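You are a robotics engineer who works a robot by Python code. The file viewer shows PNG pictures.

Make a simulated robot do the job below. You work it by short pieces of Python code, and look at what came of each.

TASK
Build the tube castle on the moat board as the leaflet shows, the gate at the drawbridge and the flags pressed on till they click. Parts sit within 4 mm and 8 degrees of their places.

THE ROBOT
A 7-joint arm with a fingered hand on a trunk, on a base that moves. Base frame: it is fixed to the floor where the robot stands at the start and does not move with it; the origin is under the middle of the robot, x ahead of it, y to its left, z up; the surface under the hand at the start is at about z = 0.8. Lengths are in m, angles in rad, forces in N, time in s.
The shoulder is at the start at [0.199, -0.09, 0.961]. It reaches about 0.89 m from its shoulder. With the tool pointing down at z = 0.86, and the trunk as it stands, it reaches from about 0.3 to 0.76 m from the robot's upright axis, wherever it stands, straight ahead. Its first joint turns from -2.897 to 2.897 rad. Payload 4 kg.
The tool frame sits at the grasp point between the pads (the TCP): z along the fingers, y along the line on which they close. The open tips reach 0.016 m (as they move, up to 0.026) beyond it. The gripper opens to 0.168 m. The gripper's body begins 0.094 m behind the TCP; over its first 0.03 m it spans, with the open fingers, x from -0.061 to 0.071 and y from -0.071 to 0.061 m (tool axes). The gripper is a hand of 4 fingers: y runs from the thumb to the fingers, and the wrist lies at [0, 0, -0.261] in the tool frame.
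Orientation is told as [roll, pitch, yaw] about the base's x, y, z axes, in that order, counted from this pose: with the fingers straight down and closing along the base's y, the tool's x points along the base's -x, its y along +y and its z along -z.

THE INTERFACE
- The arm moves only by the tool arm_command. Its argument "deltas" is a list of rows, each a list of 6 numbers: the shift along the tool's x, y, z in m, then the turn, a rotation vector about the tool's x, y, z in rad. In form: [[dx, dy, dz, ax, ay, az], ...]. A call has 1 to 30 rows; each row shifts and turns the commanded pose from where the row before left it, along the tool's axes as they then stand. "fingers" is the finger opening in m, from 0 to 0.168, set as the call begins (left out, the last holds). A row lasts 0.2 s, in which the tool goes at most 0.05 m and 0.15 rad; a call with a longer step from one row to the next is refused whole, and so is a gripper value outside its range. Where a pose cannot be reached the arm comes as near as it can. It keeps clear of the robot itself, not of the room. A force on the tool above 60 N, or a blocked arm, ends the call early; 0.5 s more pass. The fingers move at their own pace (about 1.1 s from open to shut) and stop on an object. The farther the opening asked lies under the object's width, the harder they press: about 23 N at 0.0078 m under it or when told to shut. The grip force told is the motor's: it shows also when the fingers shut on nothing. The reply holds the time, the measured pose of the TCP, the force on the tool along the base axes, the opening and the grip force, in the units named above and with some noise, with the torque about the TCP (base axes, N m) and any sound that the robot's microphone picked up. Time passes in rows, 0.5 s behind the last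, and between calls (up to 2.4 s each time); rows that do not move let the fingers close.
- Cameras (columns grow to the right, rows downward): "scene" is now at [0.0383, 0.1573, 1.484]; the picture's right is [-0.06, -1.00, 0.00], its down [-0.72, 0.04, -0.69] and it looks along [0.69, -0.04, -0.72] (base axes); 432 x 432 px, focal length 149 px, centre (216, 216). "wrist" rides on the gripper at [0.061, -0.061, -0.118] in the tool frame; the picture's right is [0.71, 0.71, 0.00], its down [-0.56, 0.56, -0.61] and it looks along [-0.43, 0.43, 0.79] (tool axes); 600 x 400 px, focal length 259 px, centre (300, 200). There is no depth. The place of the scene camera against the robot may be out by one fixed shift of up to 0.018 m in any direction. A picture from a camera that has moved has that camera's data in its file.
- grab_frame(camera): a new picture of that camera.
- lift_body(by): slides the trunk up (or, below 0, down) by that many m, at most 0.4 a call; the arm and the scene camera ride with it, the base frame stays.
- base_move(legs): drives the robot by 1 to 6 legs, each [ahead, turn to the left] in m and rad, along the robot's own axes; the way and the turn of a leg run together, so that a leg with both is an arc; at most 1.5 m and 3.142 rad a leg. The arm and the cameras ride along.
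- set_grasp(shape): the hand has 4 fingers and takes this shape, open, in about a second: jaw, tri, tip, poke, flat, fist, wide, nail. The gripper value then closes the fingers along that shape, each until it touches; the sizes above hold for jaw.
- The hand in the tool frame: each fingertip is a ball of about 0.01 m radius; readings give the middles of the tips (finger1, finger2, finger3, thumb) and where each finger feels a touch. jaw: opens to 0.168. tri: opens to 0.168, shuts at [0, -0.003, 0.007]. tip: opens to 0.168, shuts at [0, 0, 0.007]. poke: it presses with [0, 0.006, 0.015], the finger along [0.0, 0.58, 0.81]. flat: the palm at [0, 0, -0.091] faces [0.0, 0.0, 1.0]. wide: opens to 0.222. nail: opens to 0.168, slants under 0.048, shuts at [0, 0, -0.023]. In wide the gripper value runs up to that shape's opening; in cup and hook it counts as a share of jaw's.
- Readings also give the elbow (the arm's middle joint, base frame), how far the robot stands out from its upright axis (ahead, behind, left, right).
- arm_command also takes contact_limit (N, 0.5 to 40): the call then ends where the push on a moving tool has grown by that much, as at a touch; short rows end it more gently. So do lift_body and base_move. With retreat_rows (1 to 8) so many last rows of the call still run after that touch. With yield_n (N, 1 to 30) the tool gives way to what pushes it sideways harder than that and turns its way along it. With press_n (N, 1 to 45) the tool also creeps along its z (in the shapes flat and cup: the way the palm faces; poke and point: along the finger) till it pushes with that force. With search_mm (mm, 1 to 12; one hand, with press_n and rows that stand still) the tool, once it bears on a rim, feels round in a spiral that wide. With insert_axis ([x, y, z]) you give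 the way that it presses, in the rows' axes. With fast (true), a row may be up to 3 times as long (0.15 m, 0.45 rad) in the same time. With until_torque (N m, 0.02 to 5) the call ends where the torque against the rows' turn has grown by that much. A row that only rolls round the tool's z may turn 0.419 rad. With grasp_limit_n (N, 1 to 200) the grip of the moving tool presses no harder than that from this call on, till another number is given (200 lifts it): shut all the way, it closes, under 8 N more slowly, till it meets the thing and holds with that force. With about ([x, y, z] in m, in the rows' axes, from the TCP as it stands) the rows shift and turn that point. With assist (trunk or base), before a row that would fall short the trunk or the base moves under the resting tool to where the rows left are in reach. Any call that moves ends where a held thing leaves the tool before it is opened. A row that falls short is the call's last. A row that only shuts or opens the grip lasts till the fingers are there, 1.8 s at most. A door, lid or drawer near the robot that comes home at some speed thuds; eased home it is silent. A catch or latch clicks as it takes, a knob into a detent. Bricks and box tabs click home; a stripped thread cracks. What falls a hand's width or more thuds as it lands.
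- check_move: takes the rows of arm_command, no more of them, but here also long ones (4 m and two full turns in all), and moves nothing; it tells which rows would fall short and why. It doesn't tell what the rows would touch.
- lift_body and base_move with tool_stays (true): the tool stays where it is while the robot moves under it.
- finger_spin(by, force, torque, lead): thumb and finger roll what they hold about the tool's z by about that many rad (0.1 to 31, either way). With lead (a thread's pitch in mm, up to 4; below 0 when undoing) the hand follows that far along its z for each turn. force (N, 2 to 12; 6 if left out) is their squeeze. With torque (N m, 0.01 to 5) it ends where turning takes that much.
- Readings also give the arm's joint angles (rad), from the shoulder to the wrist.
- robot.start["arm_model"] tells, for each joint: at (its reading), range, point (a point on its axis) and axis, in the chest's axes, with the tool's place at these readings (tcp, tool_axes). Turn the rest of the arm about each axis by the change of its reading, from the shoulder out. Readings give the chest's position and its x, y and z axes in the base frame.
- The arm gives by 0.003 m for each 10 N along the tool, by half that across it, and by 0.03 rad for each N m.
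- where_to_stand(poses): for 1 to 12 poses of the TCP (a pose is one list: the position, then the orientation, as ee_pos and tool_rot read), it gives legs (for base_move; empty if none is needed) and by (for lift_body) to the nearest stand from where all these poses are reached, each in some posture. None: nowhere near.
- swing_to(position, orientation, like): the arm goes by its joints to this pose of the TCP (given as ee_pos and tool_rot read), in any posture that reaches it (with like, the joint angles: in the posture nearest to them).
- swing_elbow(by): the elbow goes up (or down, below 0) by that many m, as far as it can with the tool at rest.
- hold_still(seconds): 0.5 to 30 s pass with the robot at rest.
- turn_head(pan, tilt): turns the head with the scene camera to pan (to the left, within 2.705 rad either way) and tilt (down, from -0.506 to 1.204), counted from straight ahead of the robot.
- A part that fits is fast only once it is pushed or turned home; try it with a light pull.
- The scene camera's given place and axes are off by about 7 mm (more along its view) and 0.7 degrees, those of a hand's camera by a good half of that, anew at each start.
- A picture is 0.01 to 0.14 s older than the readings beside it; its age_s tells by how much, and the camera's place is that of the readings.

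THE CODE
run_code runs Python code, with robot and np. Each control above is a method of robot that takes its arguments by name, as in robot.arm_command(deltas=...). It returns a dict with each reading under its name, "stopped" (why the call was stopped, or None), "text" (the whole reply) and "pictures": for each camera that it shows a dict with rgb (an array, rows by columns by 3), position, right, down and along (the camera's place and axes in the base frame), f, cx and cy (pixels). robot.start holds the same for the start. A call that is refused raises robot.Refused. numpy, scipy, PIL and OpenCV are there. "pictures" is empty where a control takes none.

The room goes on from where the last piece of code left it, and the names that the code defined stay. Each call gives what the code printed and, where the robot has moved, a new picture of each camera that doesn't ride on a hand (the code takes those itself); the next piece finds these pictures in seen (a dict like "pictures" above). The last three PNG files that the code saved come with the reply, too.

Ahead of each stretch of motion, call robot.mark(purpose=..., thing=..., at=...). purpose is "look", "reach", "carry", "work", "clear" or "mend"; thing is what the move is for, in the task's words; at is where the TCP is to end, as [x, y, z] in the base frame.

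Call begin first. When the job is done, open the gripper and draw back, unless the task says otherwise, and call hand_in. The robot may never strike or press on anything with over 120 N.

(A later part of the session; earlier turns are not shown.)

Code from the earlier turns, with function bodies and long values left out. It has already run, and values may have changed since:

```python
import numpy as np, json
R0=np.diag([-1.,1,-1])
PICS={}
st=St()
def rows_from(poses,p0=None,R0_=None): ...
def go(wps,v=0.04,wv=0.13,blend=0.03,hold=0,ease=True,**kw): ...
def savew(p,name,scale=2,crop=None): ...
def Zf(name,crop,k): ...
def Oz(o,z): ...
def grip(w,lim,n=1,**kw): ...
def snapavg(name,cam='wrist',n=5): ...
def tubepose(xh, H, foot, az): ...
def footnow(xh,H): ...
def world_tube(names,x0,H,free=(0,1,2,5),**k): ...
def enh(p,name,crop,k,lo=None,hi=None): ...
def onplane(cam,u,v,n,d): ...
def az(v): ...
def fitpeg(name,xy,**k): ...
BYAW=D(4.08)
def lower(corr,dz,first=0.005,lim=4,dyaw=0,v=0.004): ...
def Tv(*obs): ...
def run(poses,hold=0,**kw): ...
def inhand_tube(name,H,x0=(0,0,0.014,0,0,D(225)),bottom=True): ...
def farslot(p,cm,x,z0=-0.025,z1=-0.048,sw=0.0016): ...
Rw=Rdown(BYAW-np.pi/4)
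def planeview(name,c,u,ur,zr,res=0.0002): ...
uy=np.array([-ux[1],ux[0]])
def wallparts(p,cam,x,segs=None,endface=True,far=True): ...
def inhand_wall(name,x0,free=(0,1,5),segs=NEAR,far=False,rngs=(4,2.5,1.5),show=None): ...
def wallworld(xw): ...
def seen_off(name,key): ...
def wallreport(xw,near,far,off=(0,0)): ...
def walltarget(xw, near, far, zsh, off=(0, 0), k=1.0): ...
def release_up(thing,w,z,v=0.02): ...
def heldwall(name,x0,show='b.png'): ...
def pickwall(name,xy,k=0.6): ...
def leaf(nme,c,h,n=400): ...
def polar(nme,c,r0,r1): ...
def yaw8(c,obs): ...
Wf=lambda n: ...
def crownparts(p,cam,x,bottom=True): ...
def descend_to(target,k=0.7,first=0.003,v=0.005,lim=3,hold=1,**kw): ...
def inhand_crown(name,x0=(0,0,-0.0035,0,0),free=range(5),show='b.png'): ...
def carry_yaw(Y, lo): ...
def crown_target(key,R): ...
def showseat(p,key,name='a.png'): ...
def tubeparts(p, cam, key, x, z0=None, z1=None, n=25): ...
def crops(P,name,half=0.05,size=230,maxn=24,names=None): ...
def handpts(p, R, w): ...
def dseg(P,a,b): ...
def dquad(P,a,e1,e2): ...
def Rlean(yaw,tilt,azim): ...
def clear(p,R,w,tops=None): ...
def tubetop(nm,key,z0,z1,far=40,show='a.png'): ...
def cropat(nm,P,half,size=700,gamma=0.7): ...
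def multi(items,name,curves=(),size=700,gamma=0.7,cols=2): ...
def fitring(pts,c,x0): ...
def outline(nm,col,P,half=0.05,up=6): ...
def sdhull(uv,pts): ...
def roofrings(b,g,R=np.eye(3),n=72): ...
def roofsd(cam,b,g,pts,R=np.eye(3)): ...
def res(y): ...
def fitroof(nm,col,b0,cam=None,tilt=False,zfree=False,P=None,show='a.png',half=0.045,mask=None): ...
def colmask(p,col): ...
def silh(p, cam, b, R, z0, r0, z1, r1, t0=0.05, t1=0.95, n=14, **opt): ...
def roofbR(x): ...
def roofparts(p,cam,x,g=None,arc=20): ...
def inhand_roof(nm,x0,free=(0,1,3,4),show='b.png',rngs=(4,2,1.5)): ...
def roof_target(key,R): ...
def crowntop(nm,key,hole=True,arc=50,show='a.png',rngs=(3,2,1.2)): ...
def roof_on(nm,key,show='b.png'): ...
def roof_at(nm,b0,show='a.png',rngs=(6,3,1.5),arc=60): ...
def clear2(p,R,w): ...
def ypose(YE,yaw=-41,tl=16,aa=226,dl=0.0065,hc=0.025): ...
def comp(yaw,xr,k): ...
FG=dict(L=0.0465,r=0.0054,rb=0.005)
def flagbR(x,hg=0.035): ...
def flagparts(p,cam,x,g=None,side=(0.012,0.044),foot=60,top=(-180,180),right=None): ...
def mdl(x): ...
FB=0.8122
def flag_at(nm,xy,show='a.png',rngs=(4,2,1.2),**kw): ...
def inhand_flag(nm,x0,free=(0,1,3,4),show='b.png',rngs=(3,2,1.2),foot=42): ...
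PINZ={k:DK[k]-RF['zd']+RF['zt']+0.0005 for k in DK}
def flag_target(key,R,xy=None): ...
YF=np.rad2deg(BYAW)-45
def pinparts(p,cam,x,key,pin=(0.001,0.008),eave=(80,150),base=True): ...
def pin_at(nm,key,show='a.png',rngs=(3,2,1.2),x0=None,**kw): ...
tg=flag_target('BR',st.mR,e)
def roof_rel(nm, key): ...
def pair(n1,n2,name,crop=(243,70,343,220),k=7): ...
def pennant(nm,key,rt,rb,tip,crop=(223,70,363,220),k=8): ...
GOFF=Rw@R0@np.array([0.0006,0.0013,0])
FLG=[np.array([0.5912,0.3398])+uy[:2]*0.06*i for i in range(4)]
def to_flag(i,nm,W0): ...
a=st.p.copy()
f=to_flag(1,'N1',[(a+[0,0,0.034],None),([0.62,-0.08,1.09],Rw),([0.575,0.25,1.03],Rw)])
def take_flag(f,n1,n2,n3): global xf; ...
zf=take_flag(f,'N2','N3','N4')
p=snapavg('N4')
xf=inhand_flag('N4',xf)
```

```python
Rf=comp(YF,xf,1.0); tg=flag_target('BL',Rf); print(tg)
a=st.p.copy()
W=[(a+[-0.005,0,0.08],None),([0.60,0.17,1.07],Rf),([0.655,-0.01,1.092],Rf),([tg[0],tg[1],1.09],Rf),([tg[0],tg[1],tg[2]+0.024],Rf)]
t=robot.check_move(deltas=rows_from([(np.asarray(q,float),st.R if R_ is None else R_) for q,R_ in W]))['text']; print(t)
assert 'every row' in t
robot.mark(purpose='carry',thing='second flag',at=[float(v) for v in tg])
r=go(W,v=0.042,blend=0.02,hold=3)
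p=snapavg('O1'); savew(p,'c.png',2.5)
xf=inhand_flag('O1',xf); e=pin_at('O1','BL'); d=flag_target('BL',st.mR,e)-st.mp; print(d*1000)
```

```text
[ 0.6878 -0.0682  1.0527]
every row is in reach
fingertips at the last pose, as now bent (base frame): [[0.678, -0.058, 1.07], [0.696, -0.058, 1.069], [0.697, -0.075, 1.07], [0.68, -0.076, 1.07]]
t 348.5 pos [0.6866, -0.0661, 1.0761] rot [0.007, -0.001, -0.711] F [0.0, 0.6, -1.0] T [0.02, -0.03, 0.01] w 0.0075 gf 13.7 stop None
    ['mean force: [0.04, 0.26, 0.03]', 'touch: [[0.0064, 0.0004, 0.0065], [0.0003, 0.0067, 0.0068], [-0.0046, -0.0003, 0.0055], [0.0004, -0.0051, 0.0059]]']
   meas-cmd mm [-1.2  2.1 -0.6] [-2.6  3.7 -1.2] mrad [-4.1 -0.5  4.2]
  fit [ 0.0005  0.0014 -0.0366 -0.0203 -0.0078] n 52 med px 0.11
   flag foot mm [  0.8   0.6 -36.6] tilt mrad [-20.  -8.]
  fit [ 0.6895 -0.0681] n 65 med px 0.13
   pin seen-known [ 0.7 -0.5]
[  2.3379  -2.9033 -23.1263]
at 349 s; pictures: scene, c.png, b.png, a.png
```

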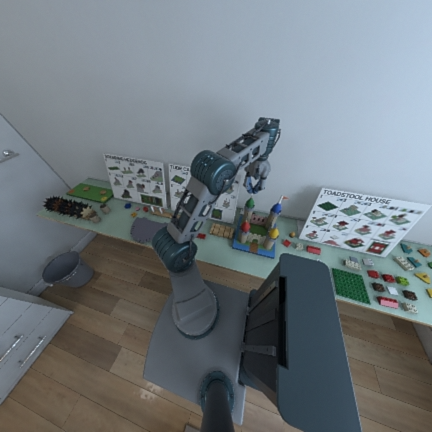

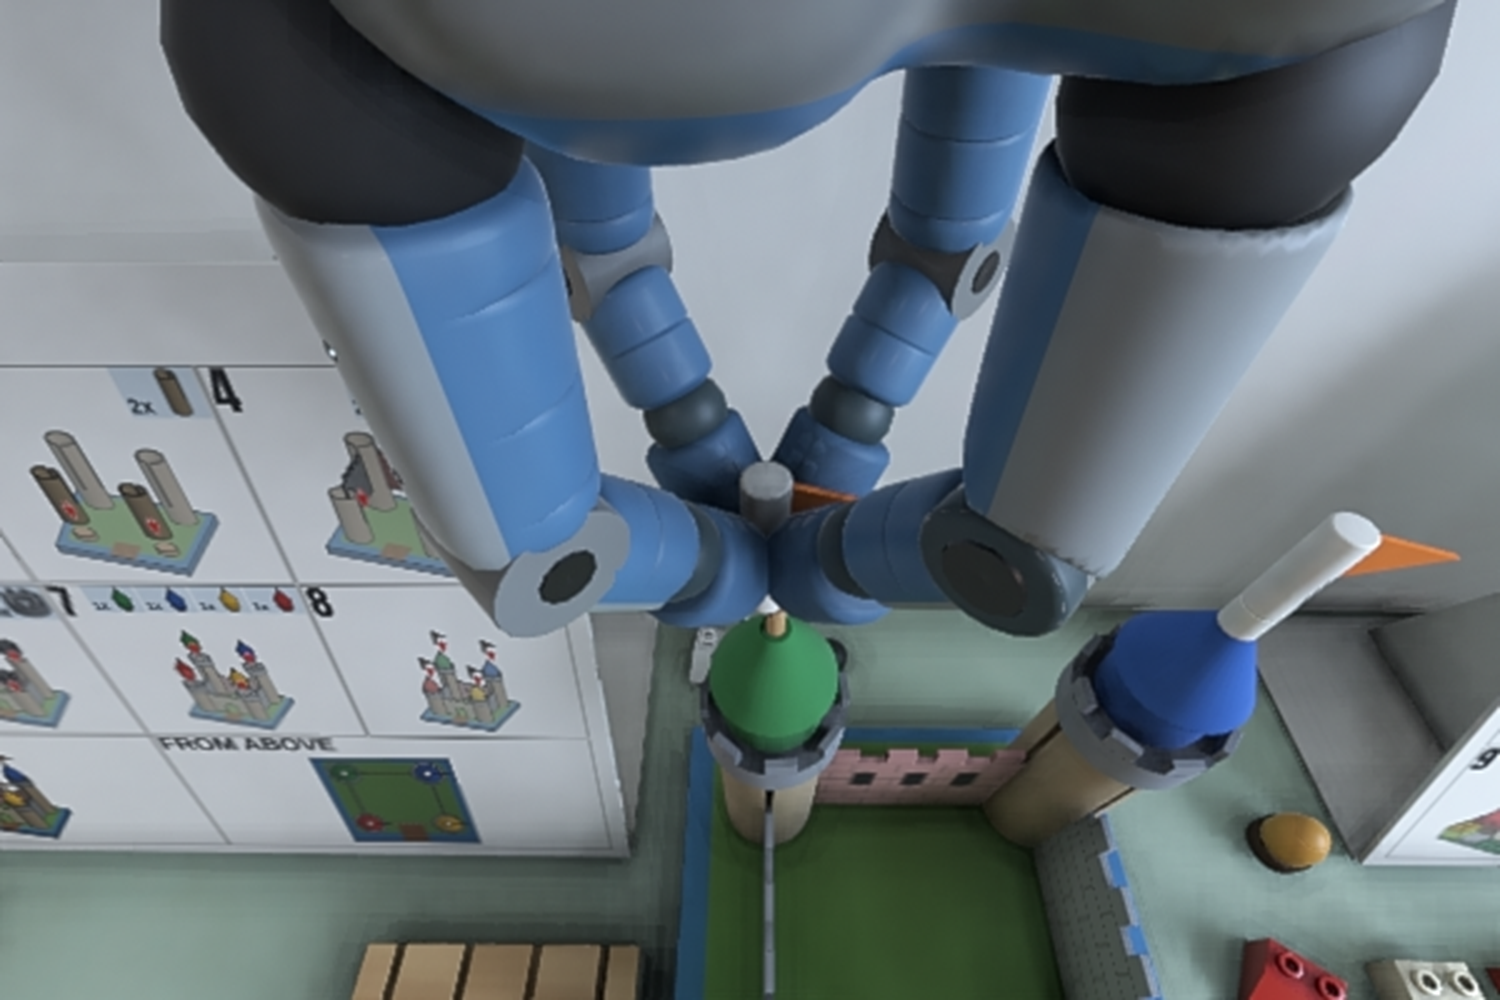

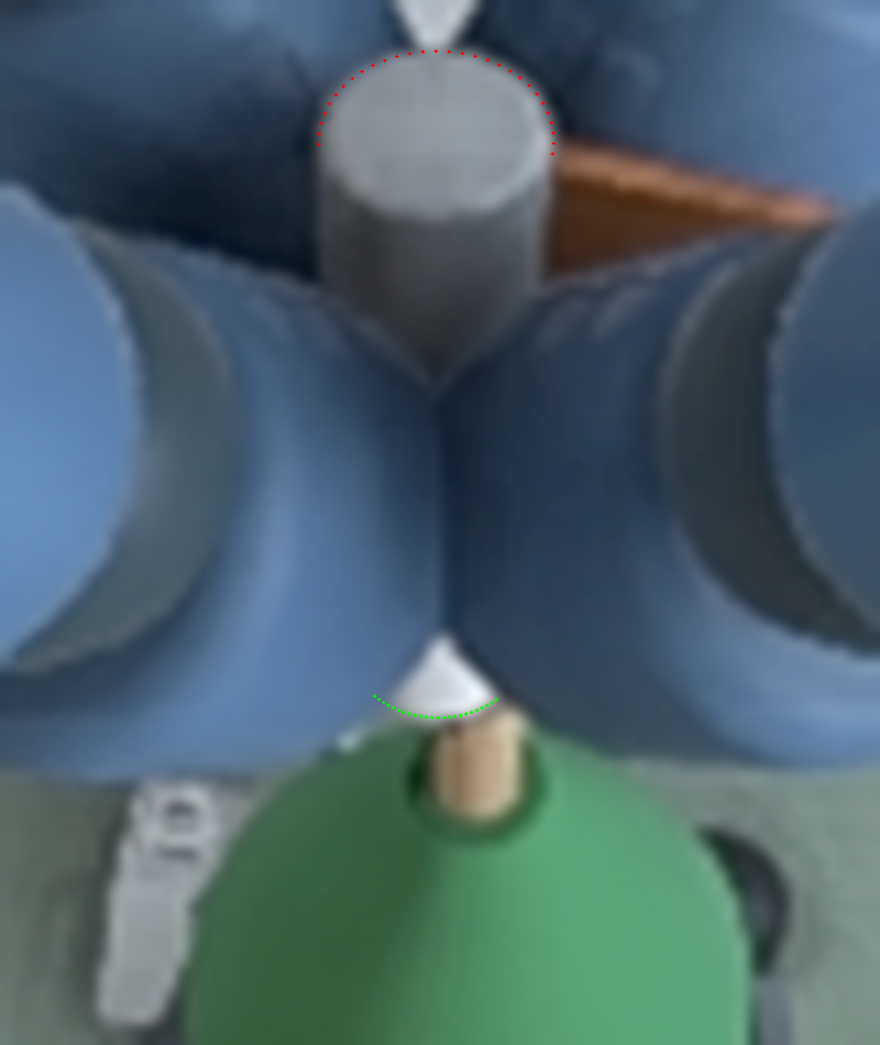

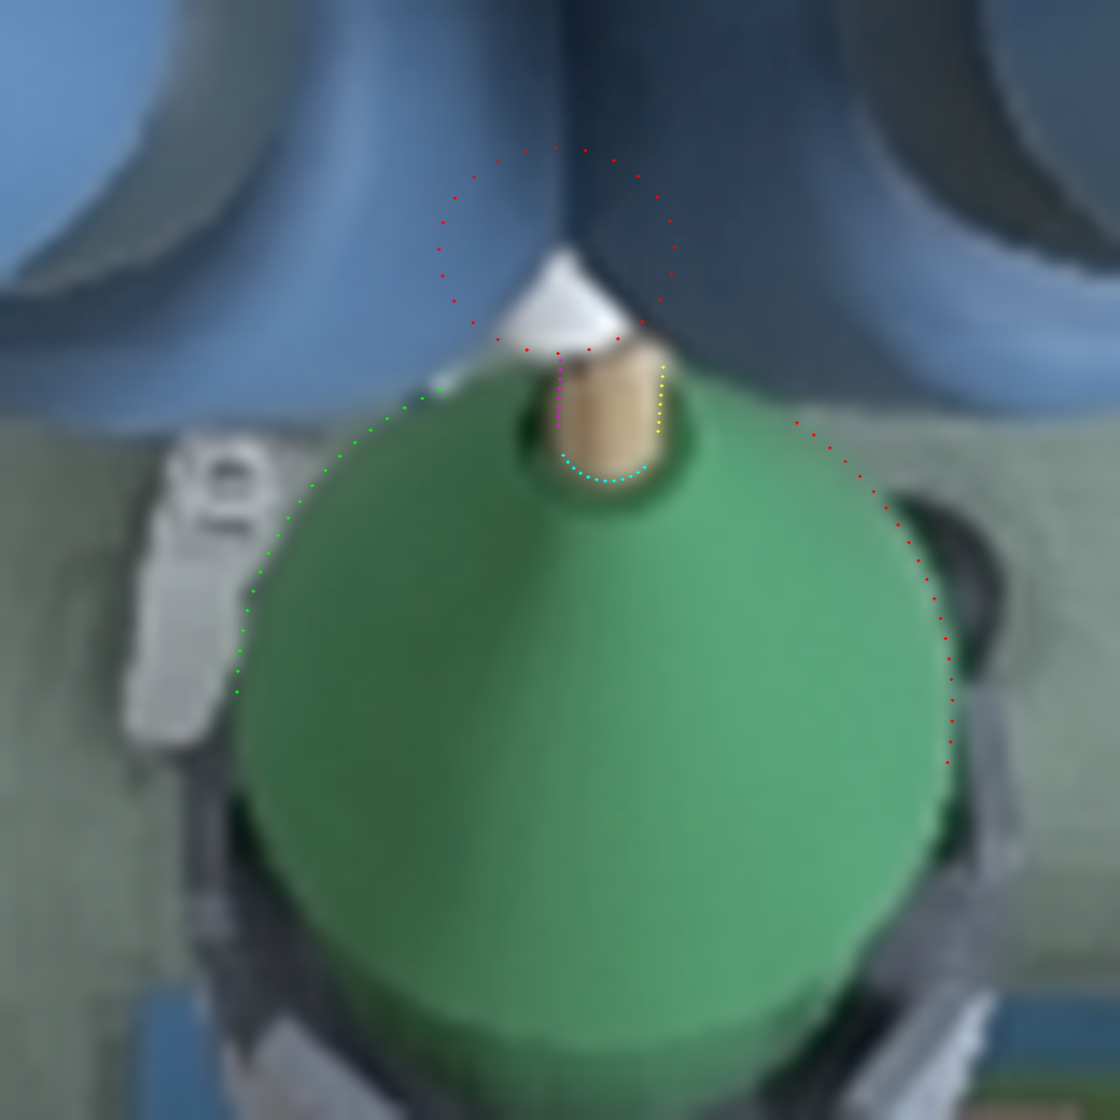

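```python
r=go([(st.p+[0.9*d[0],0.85*d[1],-0.0085],None)],v=0.004,blend=0,ease=False,contact_limit=3,hold=1)
p=snapavg('O2'); xf=inhand_flag('O2',xf,foot=30); e=pin_at('O2','BL',pin=(0.001,0.005),eave=(80,125),x0=e); d=flag_target('BL',st.mR,e)-st.mp; print(d*1000)
```

```text
t 349.6 pos [0.6881, -0.0675, 1.0677] rot [0.007, -0.001, -0.711] F [0.1, -0.3, 0.0] T [-0.01, 0.01, 0.01] w 0.0075 gf 13.7 stop None
    ['touch: [[0.0059, 0.0002, 0.0061], [-0.0002, 0.0053, 0.0064], [-0.005, -0.0002, 0.0059], [0.001, -0.0046, 0.0061]]']
   meas-cmd mm [-1.8  3.2 -0.5] [-0.3  2.3  0.3] mrad [-4.  -0.8  3.2]
  fit [ 0.0005  0.0014 -0.0366 -0.0187 -0.0059] n 53 med px 0.12
   flag foot mm [  0.7   0.7 -36.6] tilt mrad [-19.  -6.]
  fit [ 0.6886 -0.068 ] n 67 med px 0.25
   pin seen-known [-0.2 -0.4]
[ -1.5114  -0.2712 -15.4041]
at 350 s; pictures: scene, b.png, a.png
```

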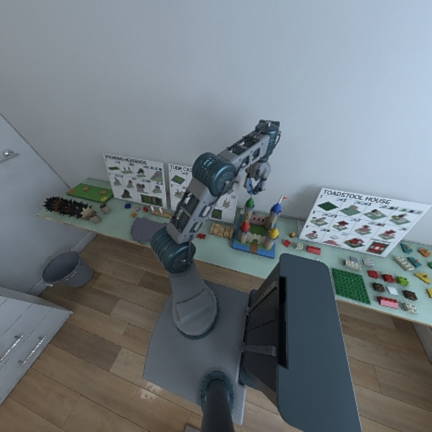

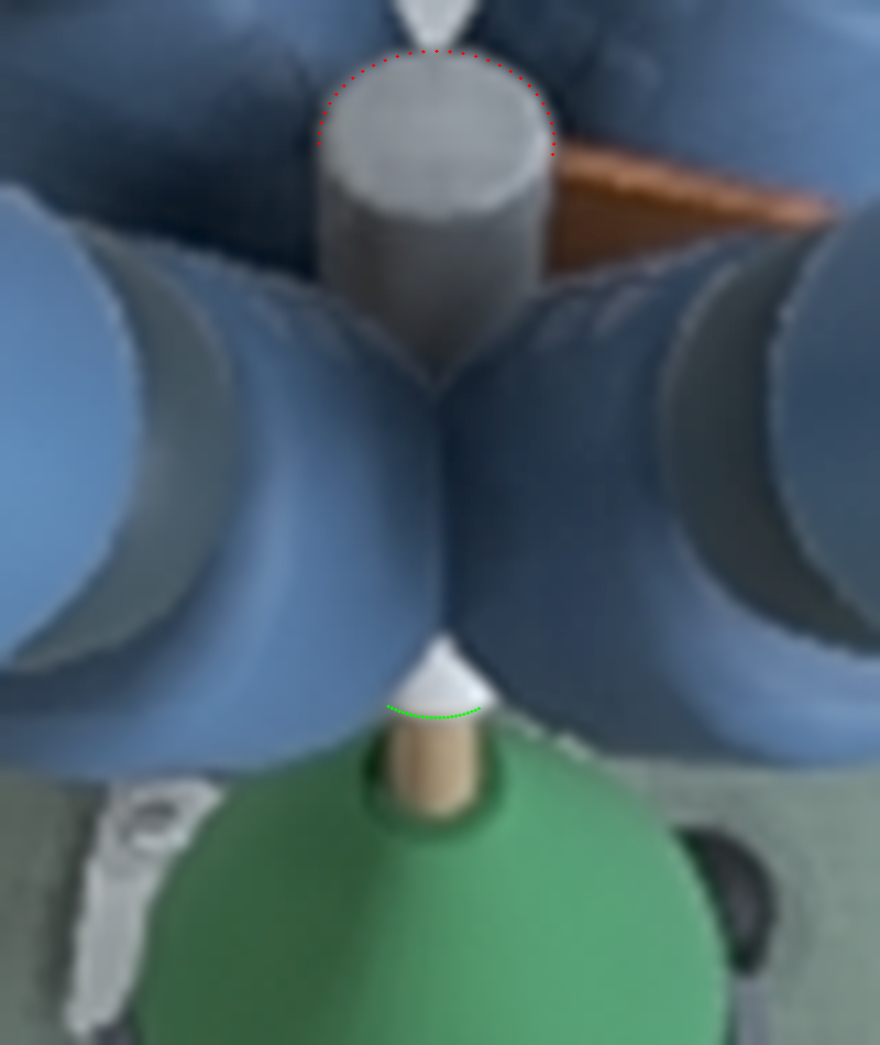

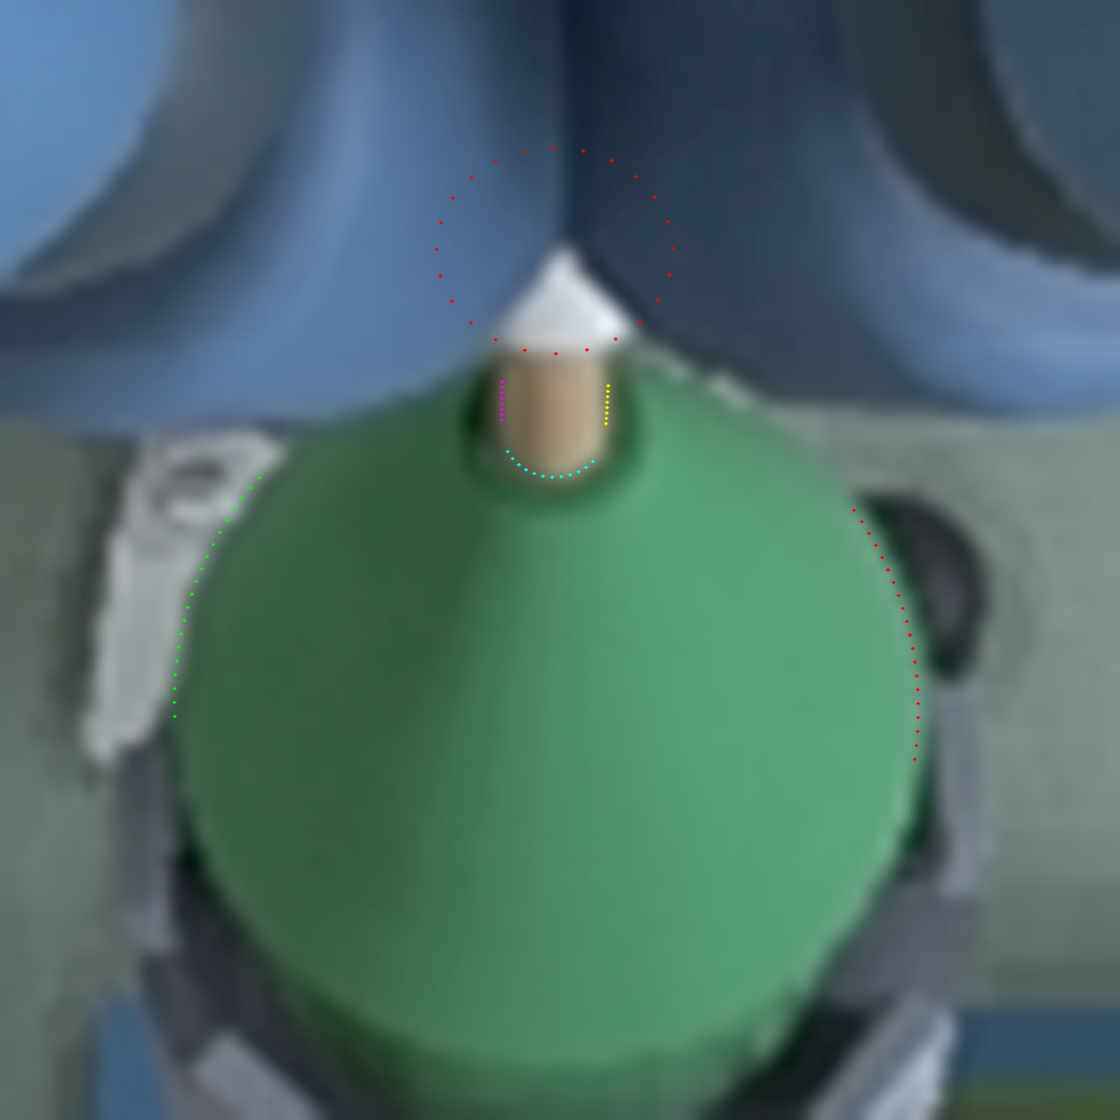

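```python
tg=flag_target('BL',st.mR,e)
robot.mark(purpose='work',thing='second flag',at=[float(v) for v in tg])
a=st.p.copy()
r=go([(a+[-0.0014,0.0001,-0.0015],None),(a+[-0.0014,0.0001,-0.018],None)],v=0.003,blend=0,ease=False,contact_limit=3)
print(r['text'])
p=snapavg('O3'); savew(p,'a.png',8,crop=(243,70,343,220)); print(st.mp-tg)
```

```text
t 351.6 pos [0.6904, -0.0699, 1.0524] rot [0.007, -0.001, -0.711] F [0.7, -0.7, -0.1] T [-0.02, 0.02, 0.01] w 0.0066 gf 13.4 stop stopped in row 7: the force on the tool changed by as much as was asked; the commanded pose now lies on the row's line, as far along as the tool got
    ['touch: [[0.0058, 0.0007, 0.0056], [-0.0001, 0.0061, 0.0073], [-0.0053, 0.0001, 0.0061], [0.0004, -0.0051, 0.0062]]', 'heard: snap', "stopped in row 7: the force on the tool changed by as much as was asked; the commanded pose now lies on the row's line, as far along as the tool got"]
   meas-cmd mm [ 1.9  0.7 -0.1] [1.8 1.2 0.1] mrad [-4.  -1.1  3.4]
t: 351.6
ee_pos: [0.6904, -0.0699, 1.0524]
tool_rot: [0.007, -0.001, -0.711]
wrist_force: [0.7, -0.7, -0.1]
ft_torque: [-0.02, 0.02, 0.01]
gripper_width: 0.0066
gripper_force: 13.4
shape: jaw
fingertips: [[0.0121, -0.001, 0.006], [-0.0001, 0.011, 0.0069], [-0.0123, 0.0, 0.0064], [-0.0001, -0.012, 0.0059]]
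touch: [[0.0058, 0.0007, 0.0056], [-0.0001, 0.0061, 0.0073], [-0.0053, 0.0001, 0.0061], [0.0004, -0.0051, 0.0062]]
joint angles: [0.75, 1.4, 0.684, 0.894, -0.52, 1.559, -0.855]
elbow: [0.4294, 0.0335, 1.282]
joints allow a turn about the tool's z of: [4.189, -2.967]
trunk travel left (down, up): [-0.584, 0.006]
robot x, y, heading: [0.1604, -0.058, 1.629]
stands out: [0.27, 0.263, 0.267, 0.588]
chest position: [0.1597, -0.06, 1.0991]
chest axes: [[-0.0626, 0.998, 0.0], [-0.998, -0.0626, 0.0002], [0.0002, 0.0, 1.0]]
head pan, tilt: [-1.299, 0.85]
heard: snap
stopped in row 7: the force on the tool changed by as much as was asked; the commanded pose now lies on the row's line, as far along as the tool got
[ 0.003  -0.0015 -0.0001]
at 352 s; pictures: scene, a.png
```

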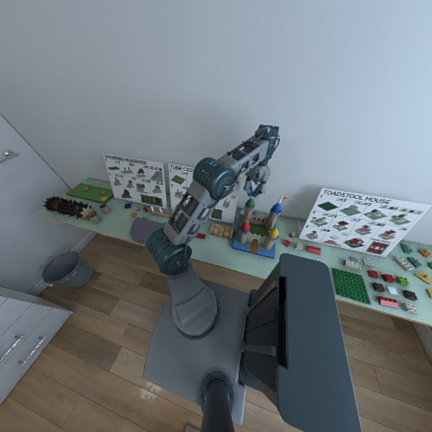

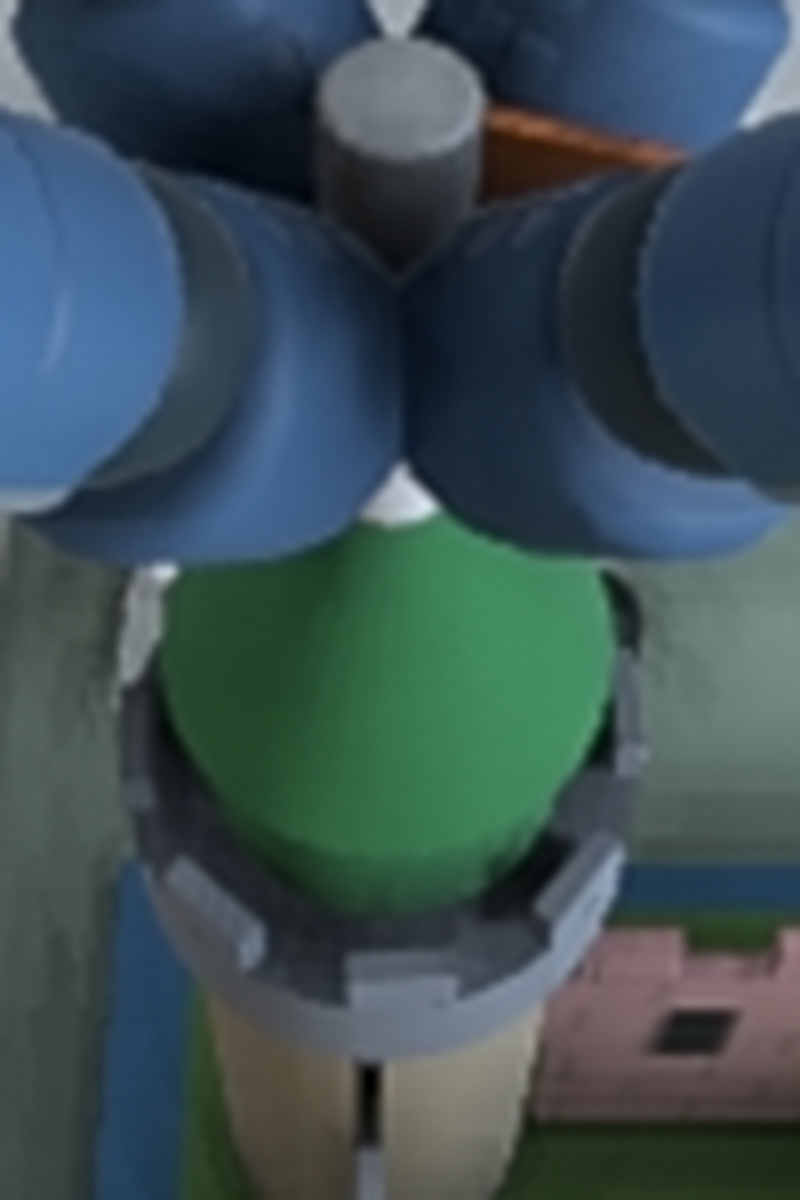

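```python
robot.mark(purpose='work',thing='second flag',at=[float(tg[0]),float(tg[1]),float(tg[2]+0.004)])
r=go([(st.p+[-0.0018,0.0009,0.005],None)],v=0.003,blend=0,ease=False,contact_limit=3)
p=snapavg('O4'); pair('O3','O4','a.png'); print(st.mp-tg)
```

```text
t 352.5 pos [0.6877, -0.0696, 1.0588] rot [0.007, -0.001, -0.711] F [-0.5, 0.2, -0.6] T [0.02, -0.02, 0.03] w 0.0066 gf 13.7 stop None
    ['touch: [[0.0056, 0.0001, 0.0055], [-0.0004, 0.0055, 0.007], [-0.0048, 0.0004, 0.0061], [0.0011, -0.0052, 0.006]]']
   meas-cmd mm [1.  0.1 1.3] [1.7 1.8 1. ] mrad [-3.7 -0.2  3.5]
[ 0.0007 -0.0005  0.006 ]
at 352 s; pictures: scene, a.png
```

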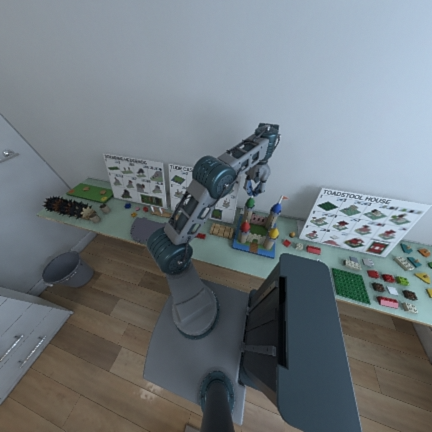

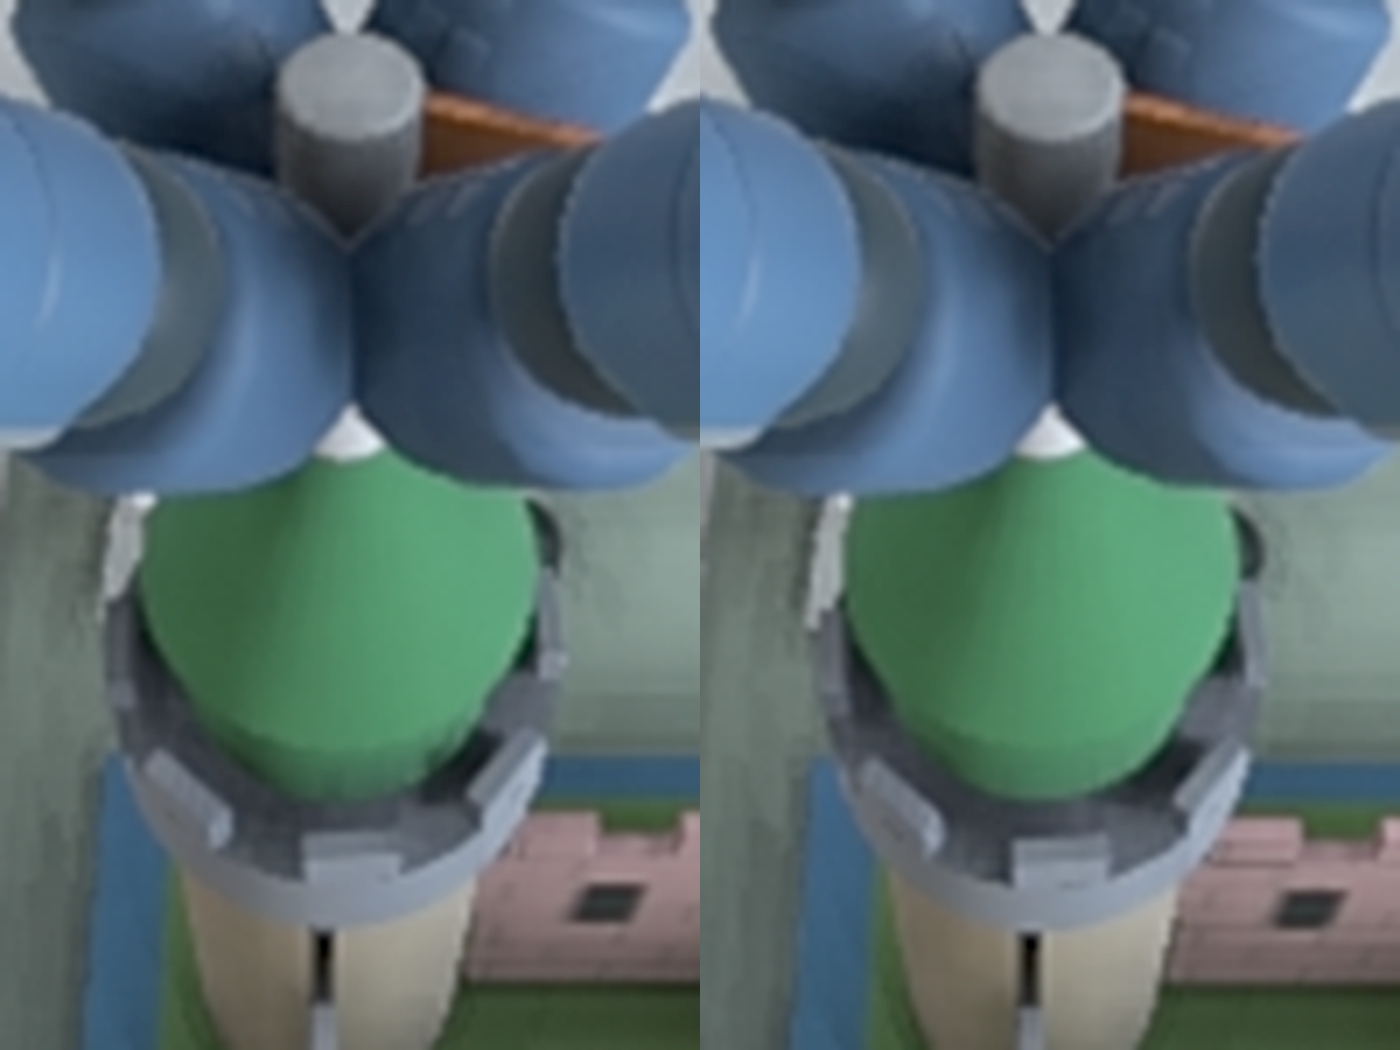

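```python
robot.mark(purpose='work',thing='second flag',at=[float(v) for v in tg])
r=go([(st.p+[-0.001,0.0003,-0.0072],None)],v=0.003,blend=0,ease=False,contact_limit=3)
p=snapavg('O5'); print(st.mp-tg)
pair('O3','O5','b.png')
if abs(st.mp[2]-tg[2])<0.0015:
    robot.mark(purpose='clear',thing='second flag',at=[float(tg[0]),float(tg[1]),1.09])
    r=run([],hold=2,fingers=0.034)
    p=snapavg('O6'); savew(p,'a.png',8,crop=(223,70,363,220))
```

```text
t 354.0 pos [0.6875, -0.0698, 1.0525] rot [0.007, -0.001, -0.711] F [0.2, 0.2, 1.8] T [0.01, 0.0, 0.0] w 0.0066 gf 14.1 stop stopped in row 3: the force on the tool changed by as much as was asked; the commanded pose now lies on the row's line, as far along as the tool got
    ['touch: [[0.0057, -0.0002, 0.0057], [0.0002, 0.0062, 0.0067], [-0.0051, -0.0002, 0.0062], [-0.0004, -0.0049, 0.0069]]', "stopped in row 3: the force on the tool changed by as much as was asked; the commanded pose now lies on the row's line, as far along as the tool got"]
   meas-cmd mm [ 1.4 -0.3 -0.4] [0.4 1.4 0.2] mrad [-4.1 -1.   3.6]
[-0.0004 -0.0008  0.0002]
t 355.3 pos [0.6875, -0.0699, 1.0522] rot [0.007, -0.001, -0.711] F [0.0, 0.0, -0.1] T [0.0, -0.01, 0.0] w 0.036 gf 0.0 stop None
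    ['mean force: [-0.11, -0.32, 0.52]']
   meas-cmd mm [ 1.4 -0.4 -0.7] [ 0.4  1.4 -0.1] mrad [-4.1 -0.9  3.5]
at 355 s; pictures: scene, b.png, a.png
```

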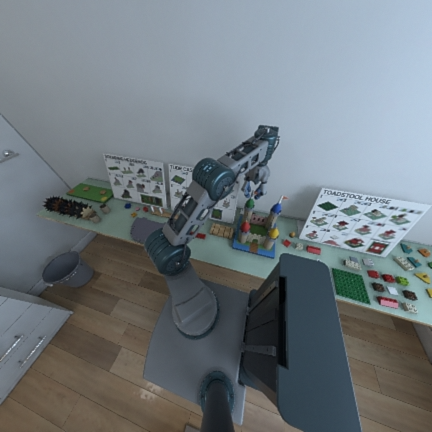

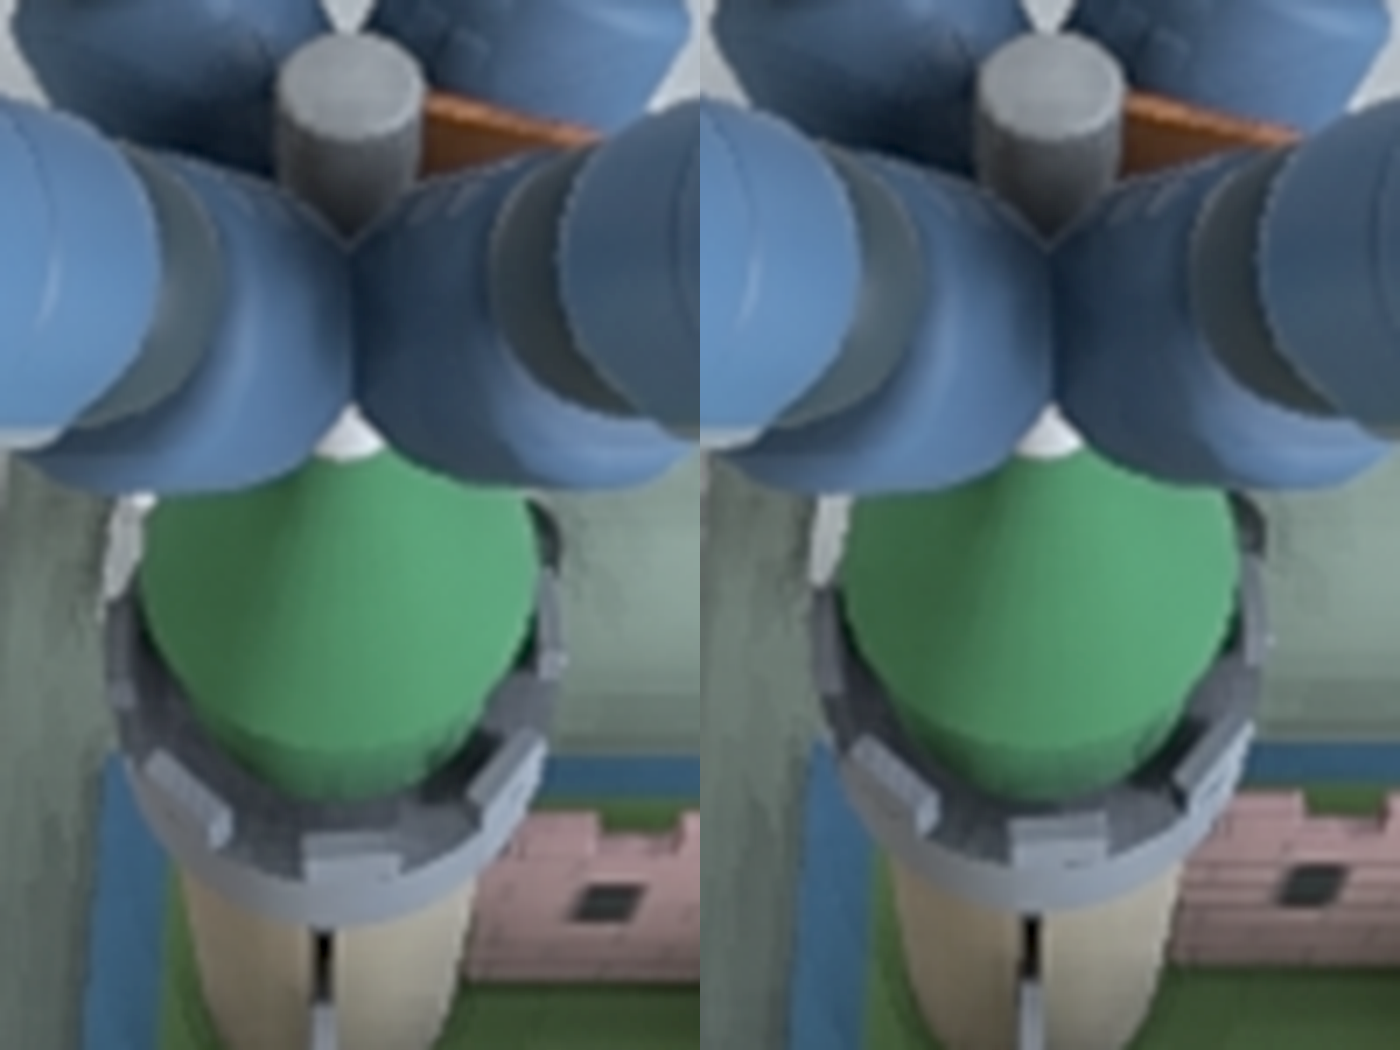

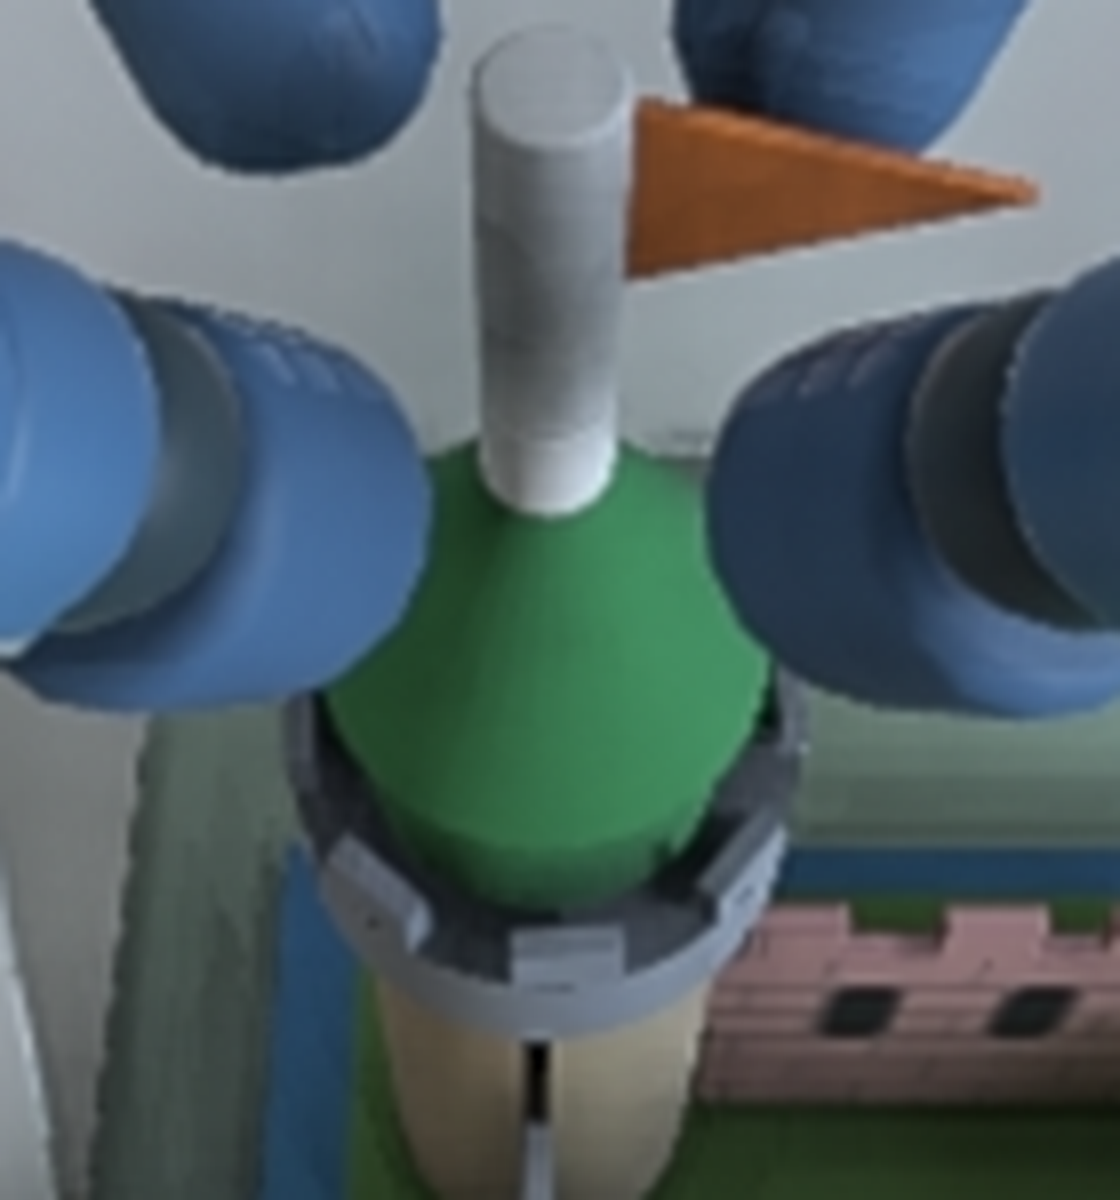

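```python
pennant('O6','BL',(637,103),(630,278),(1038,192))
a=st.p.copy()
W0=[([a[0],a[1],1.098],None),([0.63,0.02,1.095],Rw),([0.575,0.30,1.04],Rw)]
f=to_flag(2,'P0',W0); print(f)
```

```text
pennant az - wanted 0.8358353247422059 len 0.028211119352632427
t 359.4 pos [0.5785, 0.4586, 0.8898] rot [-0.001, 0.001, -0.711] F [0.7, 0.2, -0.2] T [-0.03, -0.03, 0.01] w 0.036 gf 0.1 stop None
    ['mean force: [0.68, 0.11, -0.04]']
   meas-cmd mm [-2.9 -0.3 -2.2] [-2.2  0.2 -2.1] mrad [-0.2  0.2  2.9]
  fit [0.5821 0.4586 0.8122 0.     0.    ] n 68 med px 0.11
[0.5821 0.4586]
at 359 s; pictures: scene, c.png, a.png
```

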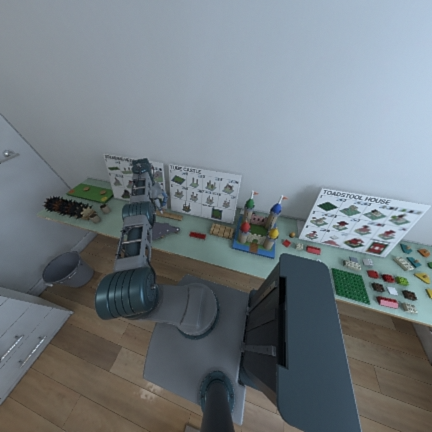

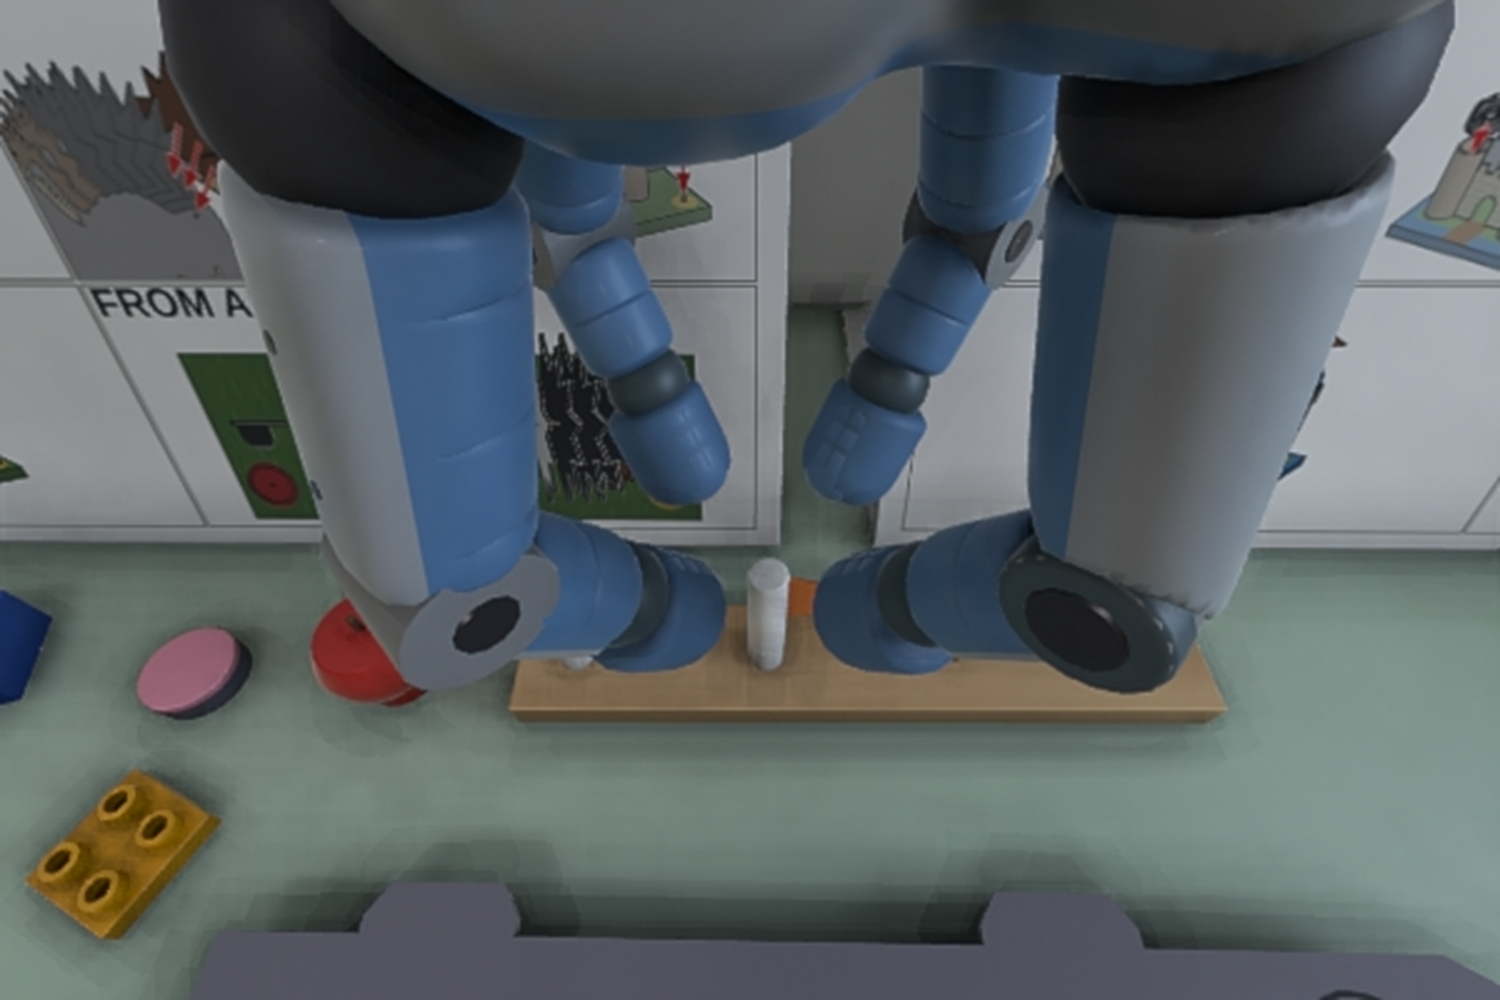

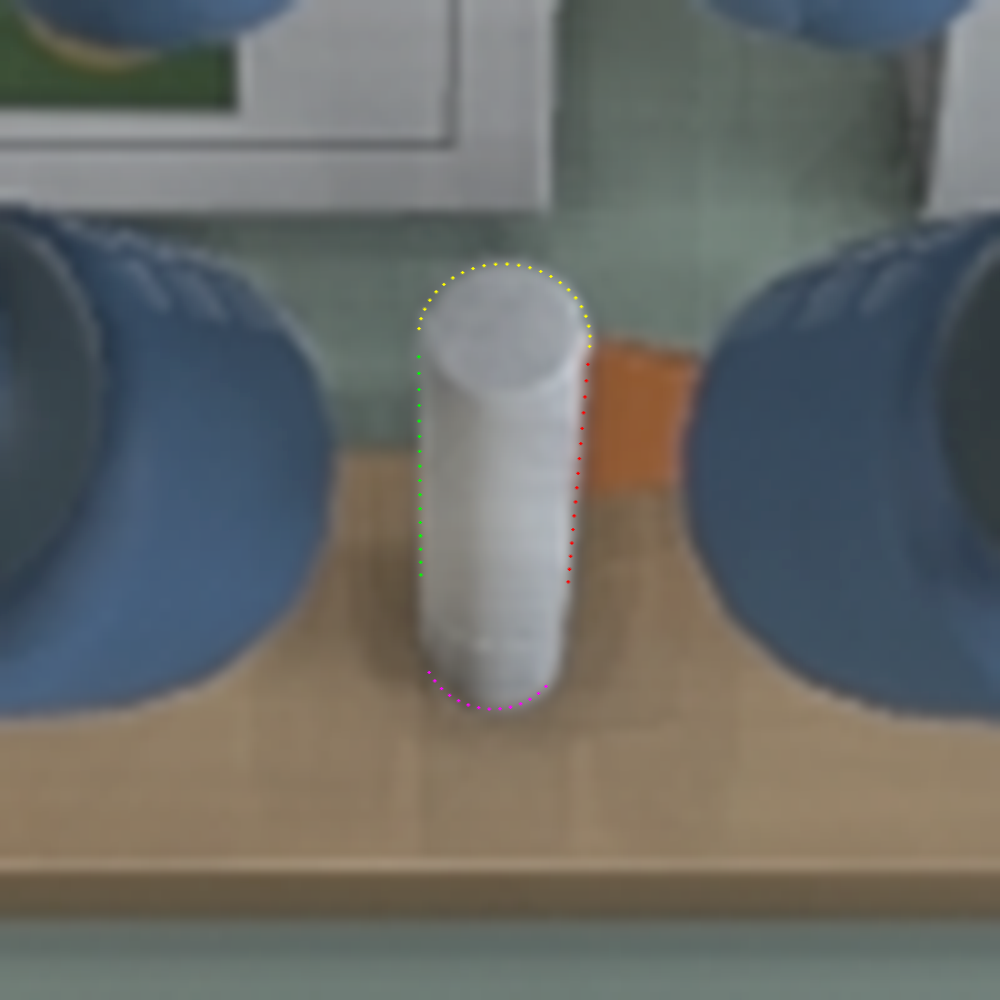

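```python
zf=take_flag(f,'P1','P2','P3'); print(zf)
```

```text
t 361.4 pos [0.5815, 0.4584, 0.8531] rot [-0.001, 0.001, -0.713] F [0.2, -0.3, -0.7] T [0.0, 0.01, 0.01] w 0.036 gf 0.0 stop None
   meas-cmd mm [-0.8  0.3 -2.6] [-0.8  1.  -1. ] mrad [-0.5 -0.5  2. ]
  fit [0.582  0.4586 0.8122 0.     0.    ] n 70 med px 0.16
off [-0.0008 -0.0007] 0.8538544470850709
t 363.1 pos [0.582, 0.4584, 0.8529] rot [-0.001, 0.001, -0.713] F [0.2, 0.4, 0.3] T [0.02, 0.0, 0.0] w 0.0089 gf 5.0 stop None
    ['mean force: [0.2, 0.13, 0.27]', 'touch: [[0.0058, 0.0003, 0.0071], [-0.0003, 0.0033, 0.0073], [-0.0052, -0.0002, 0.0052], [-0.0004, -0.0065, 0.006]]']
   meas-cmd mm [-0.3  0.3 -2.8] [-1.1  1.6 -1.3] mrad [0.5 0.7 0.6]
    tips [[0.0131, 0.0004, 0.0066], [0.0004, 0.0122, 0.007], [-0.013, -0.0002, 0.007], [0.0004, -0.0136, 0.0061]]
  fit [ 0.001  -0.0003 -0.0415 -0.0379 -0.0217] n 54 med px 0.17
   flag foot mm [  1.8  -1.6 -41.5] tilt mrad [-38. -22.]
-0.04152988571336347
at 363 s; pictures: scene, a.png
```

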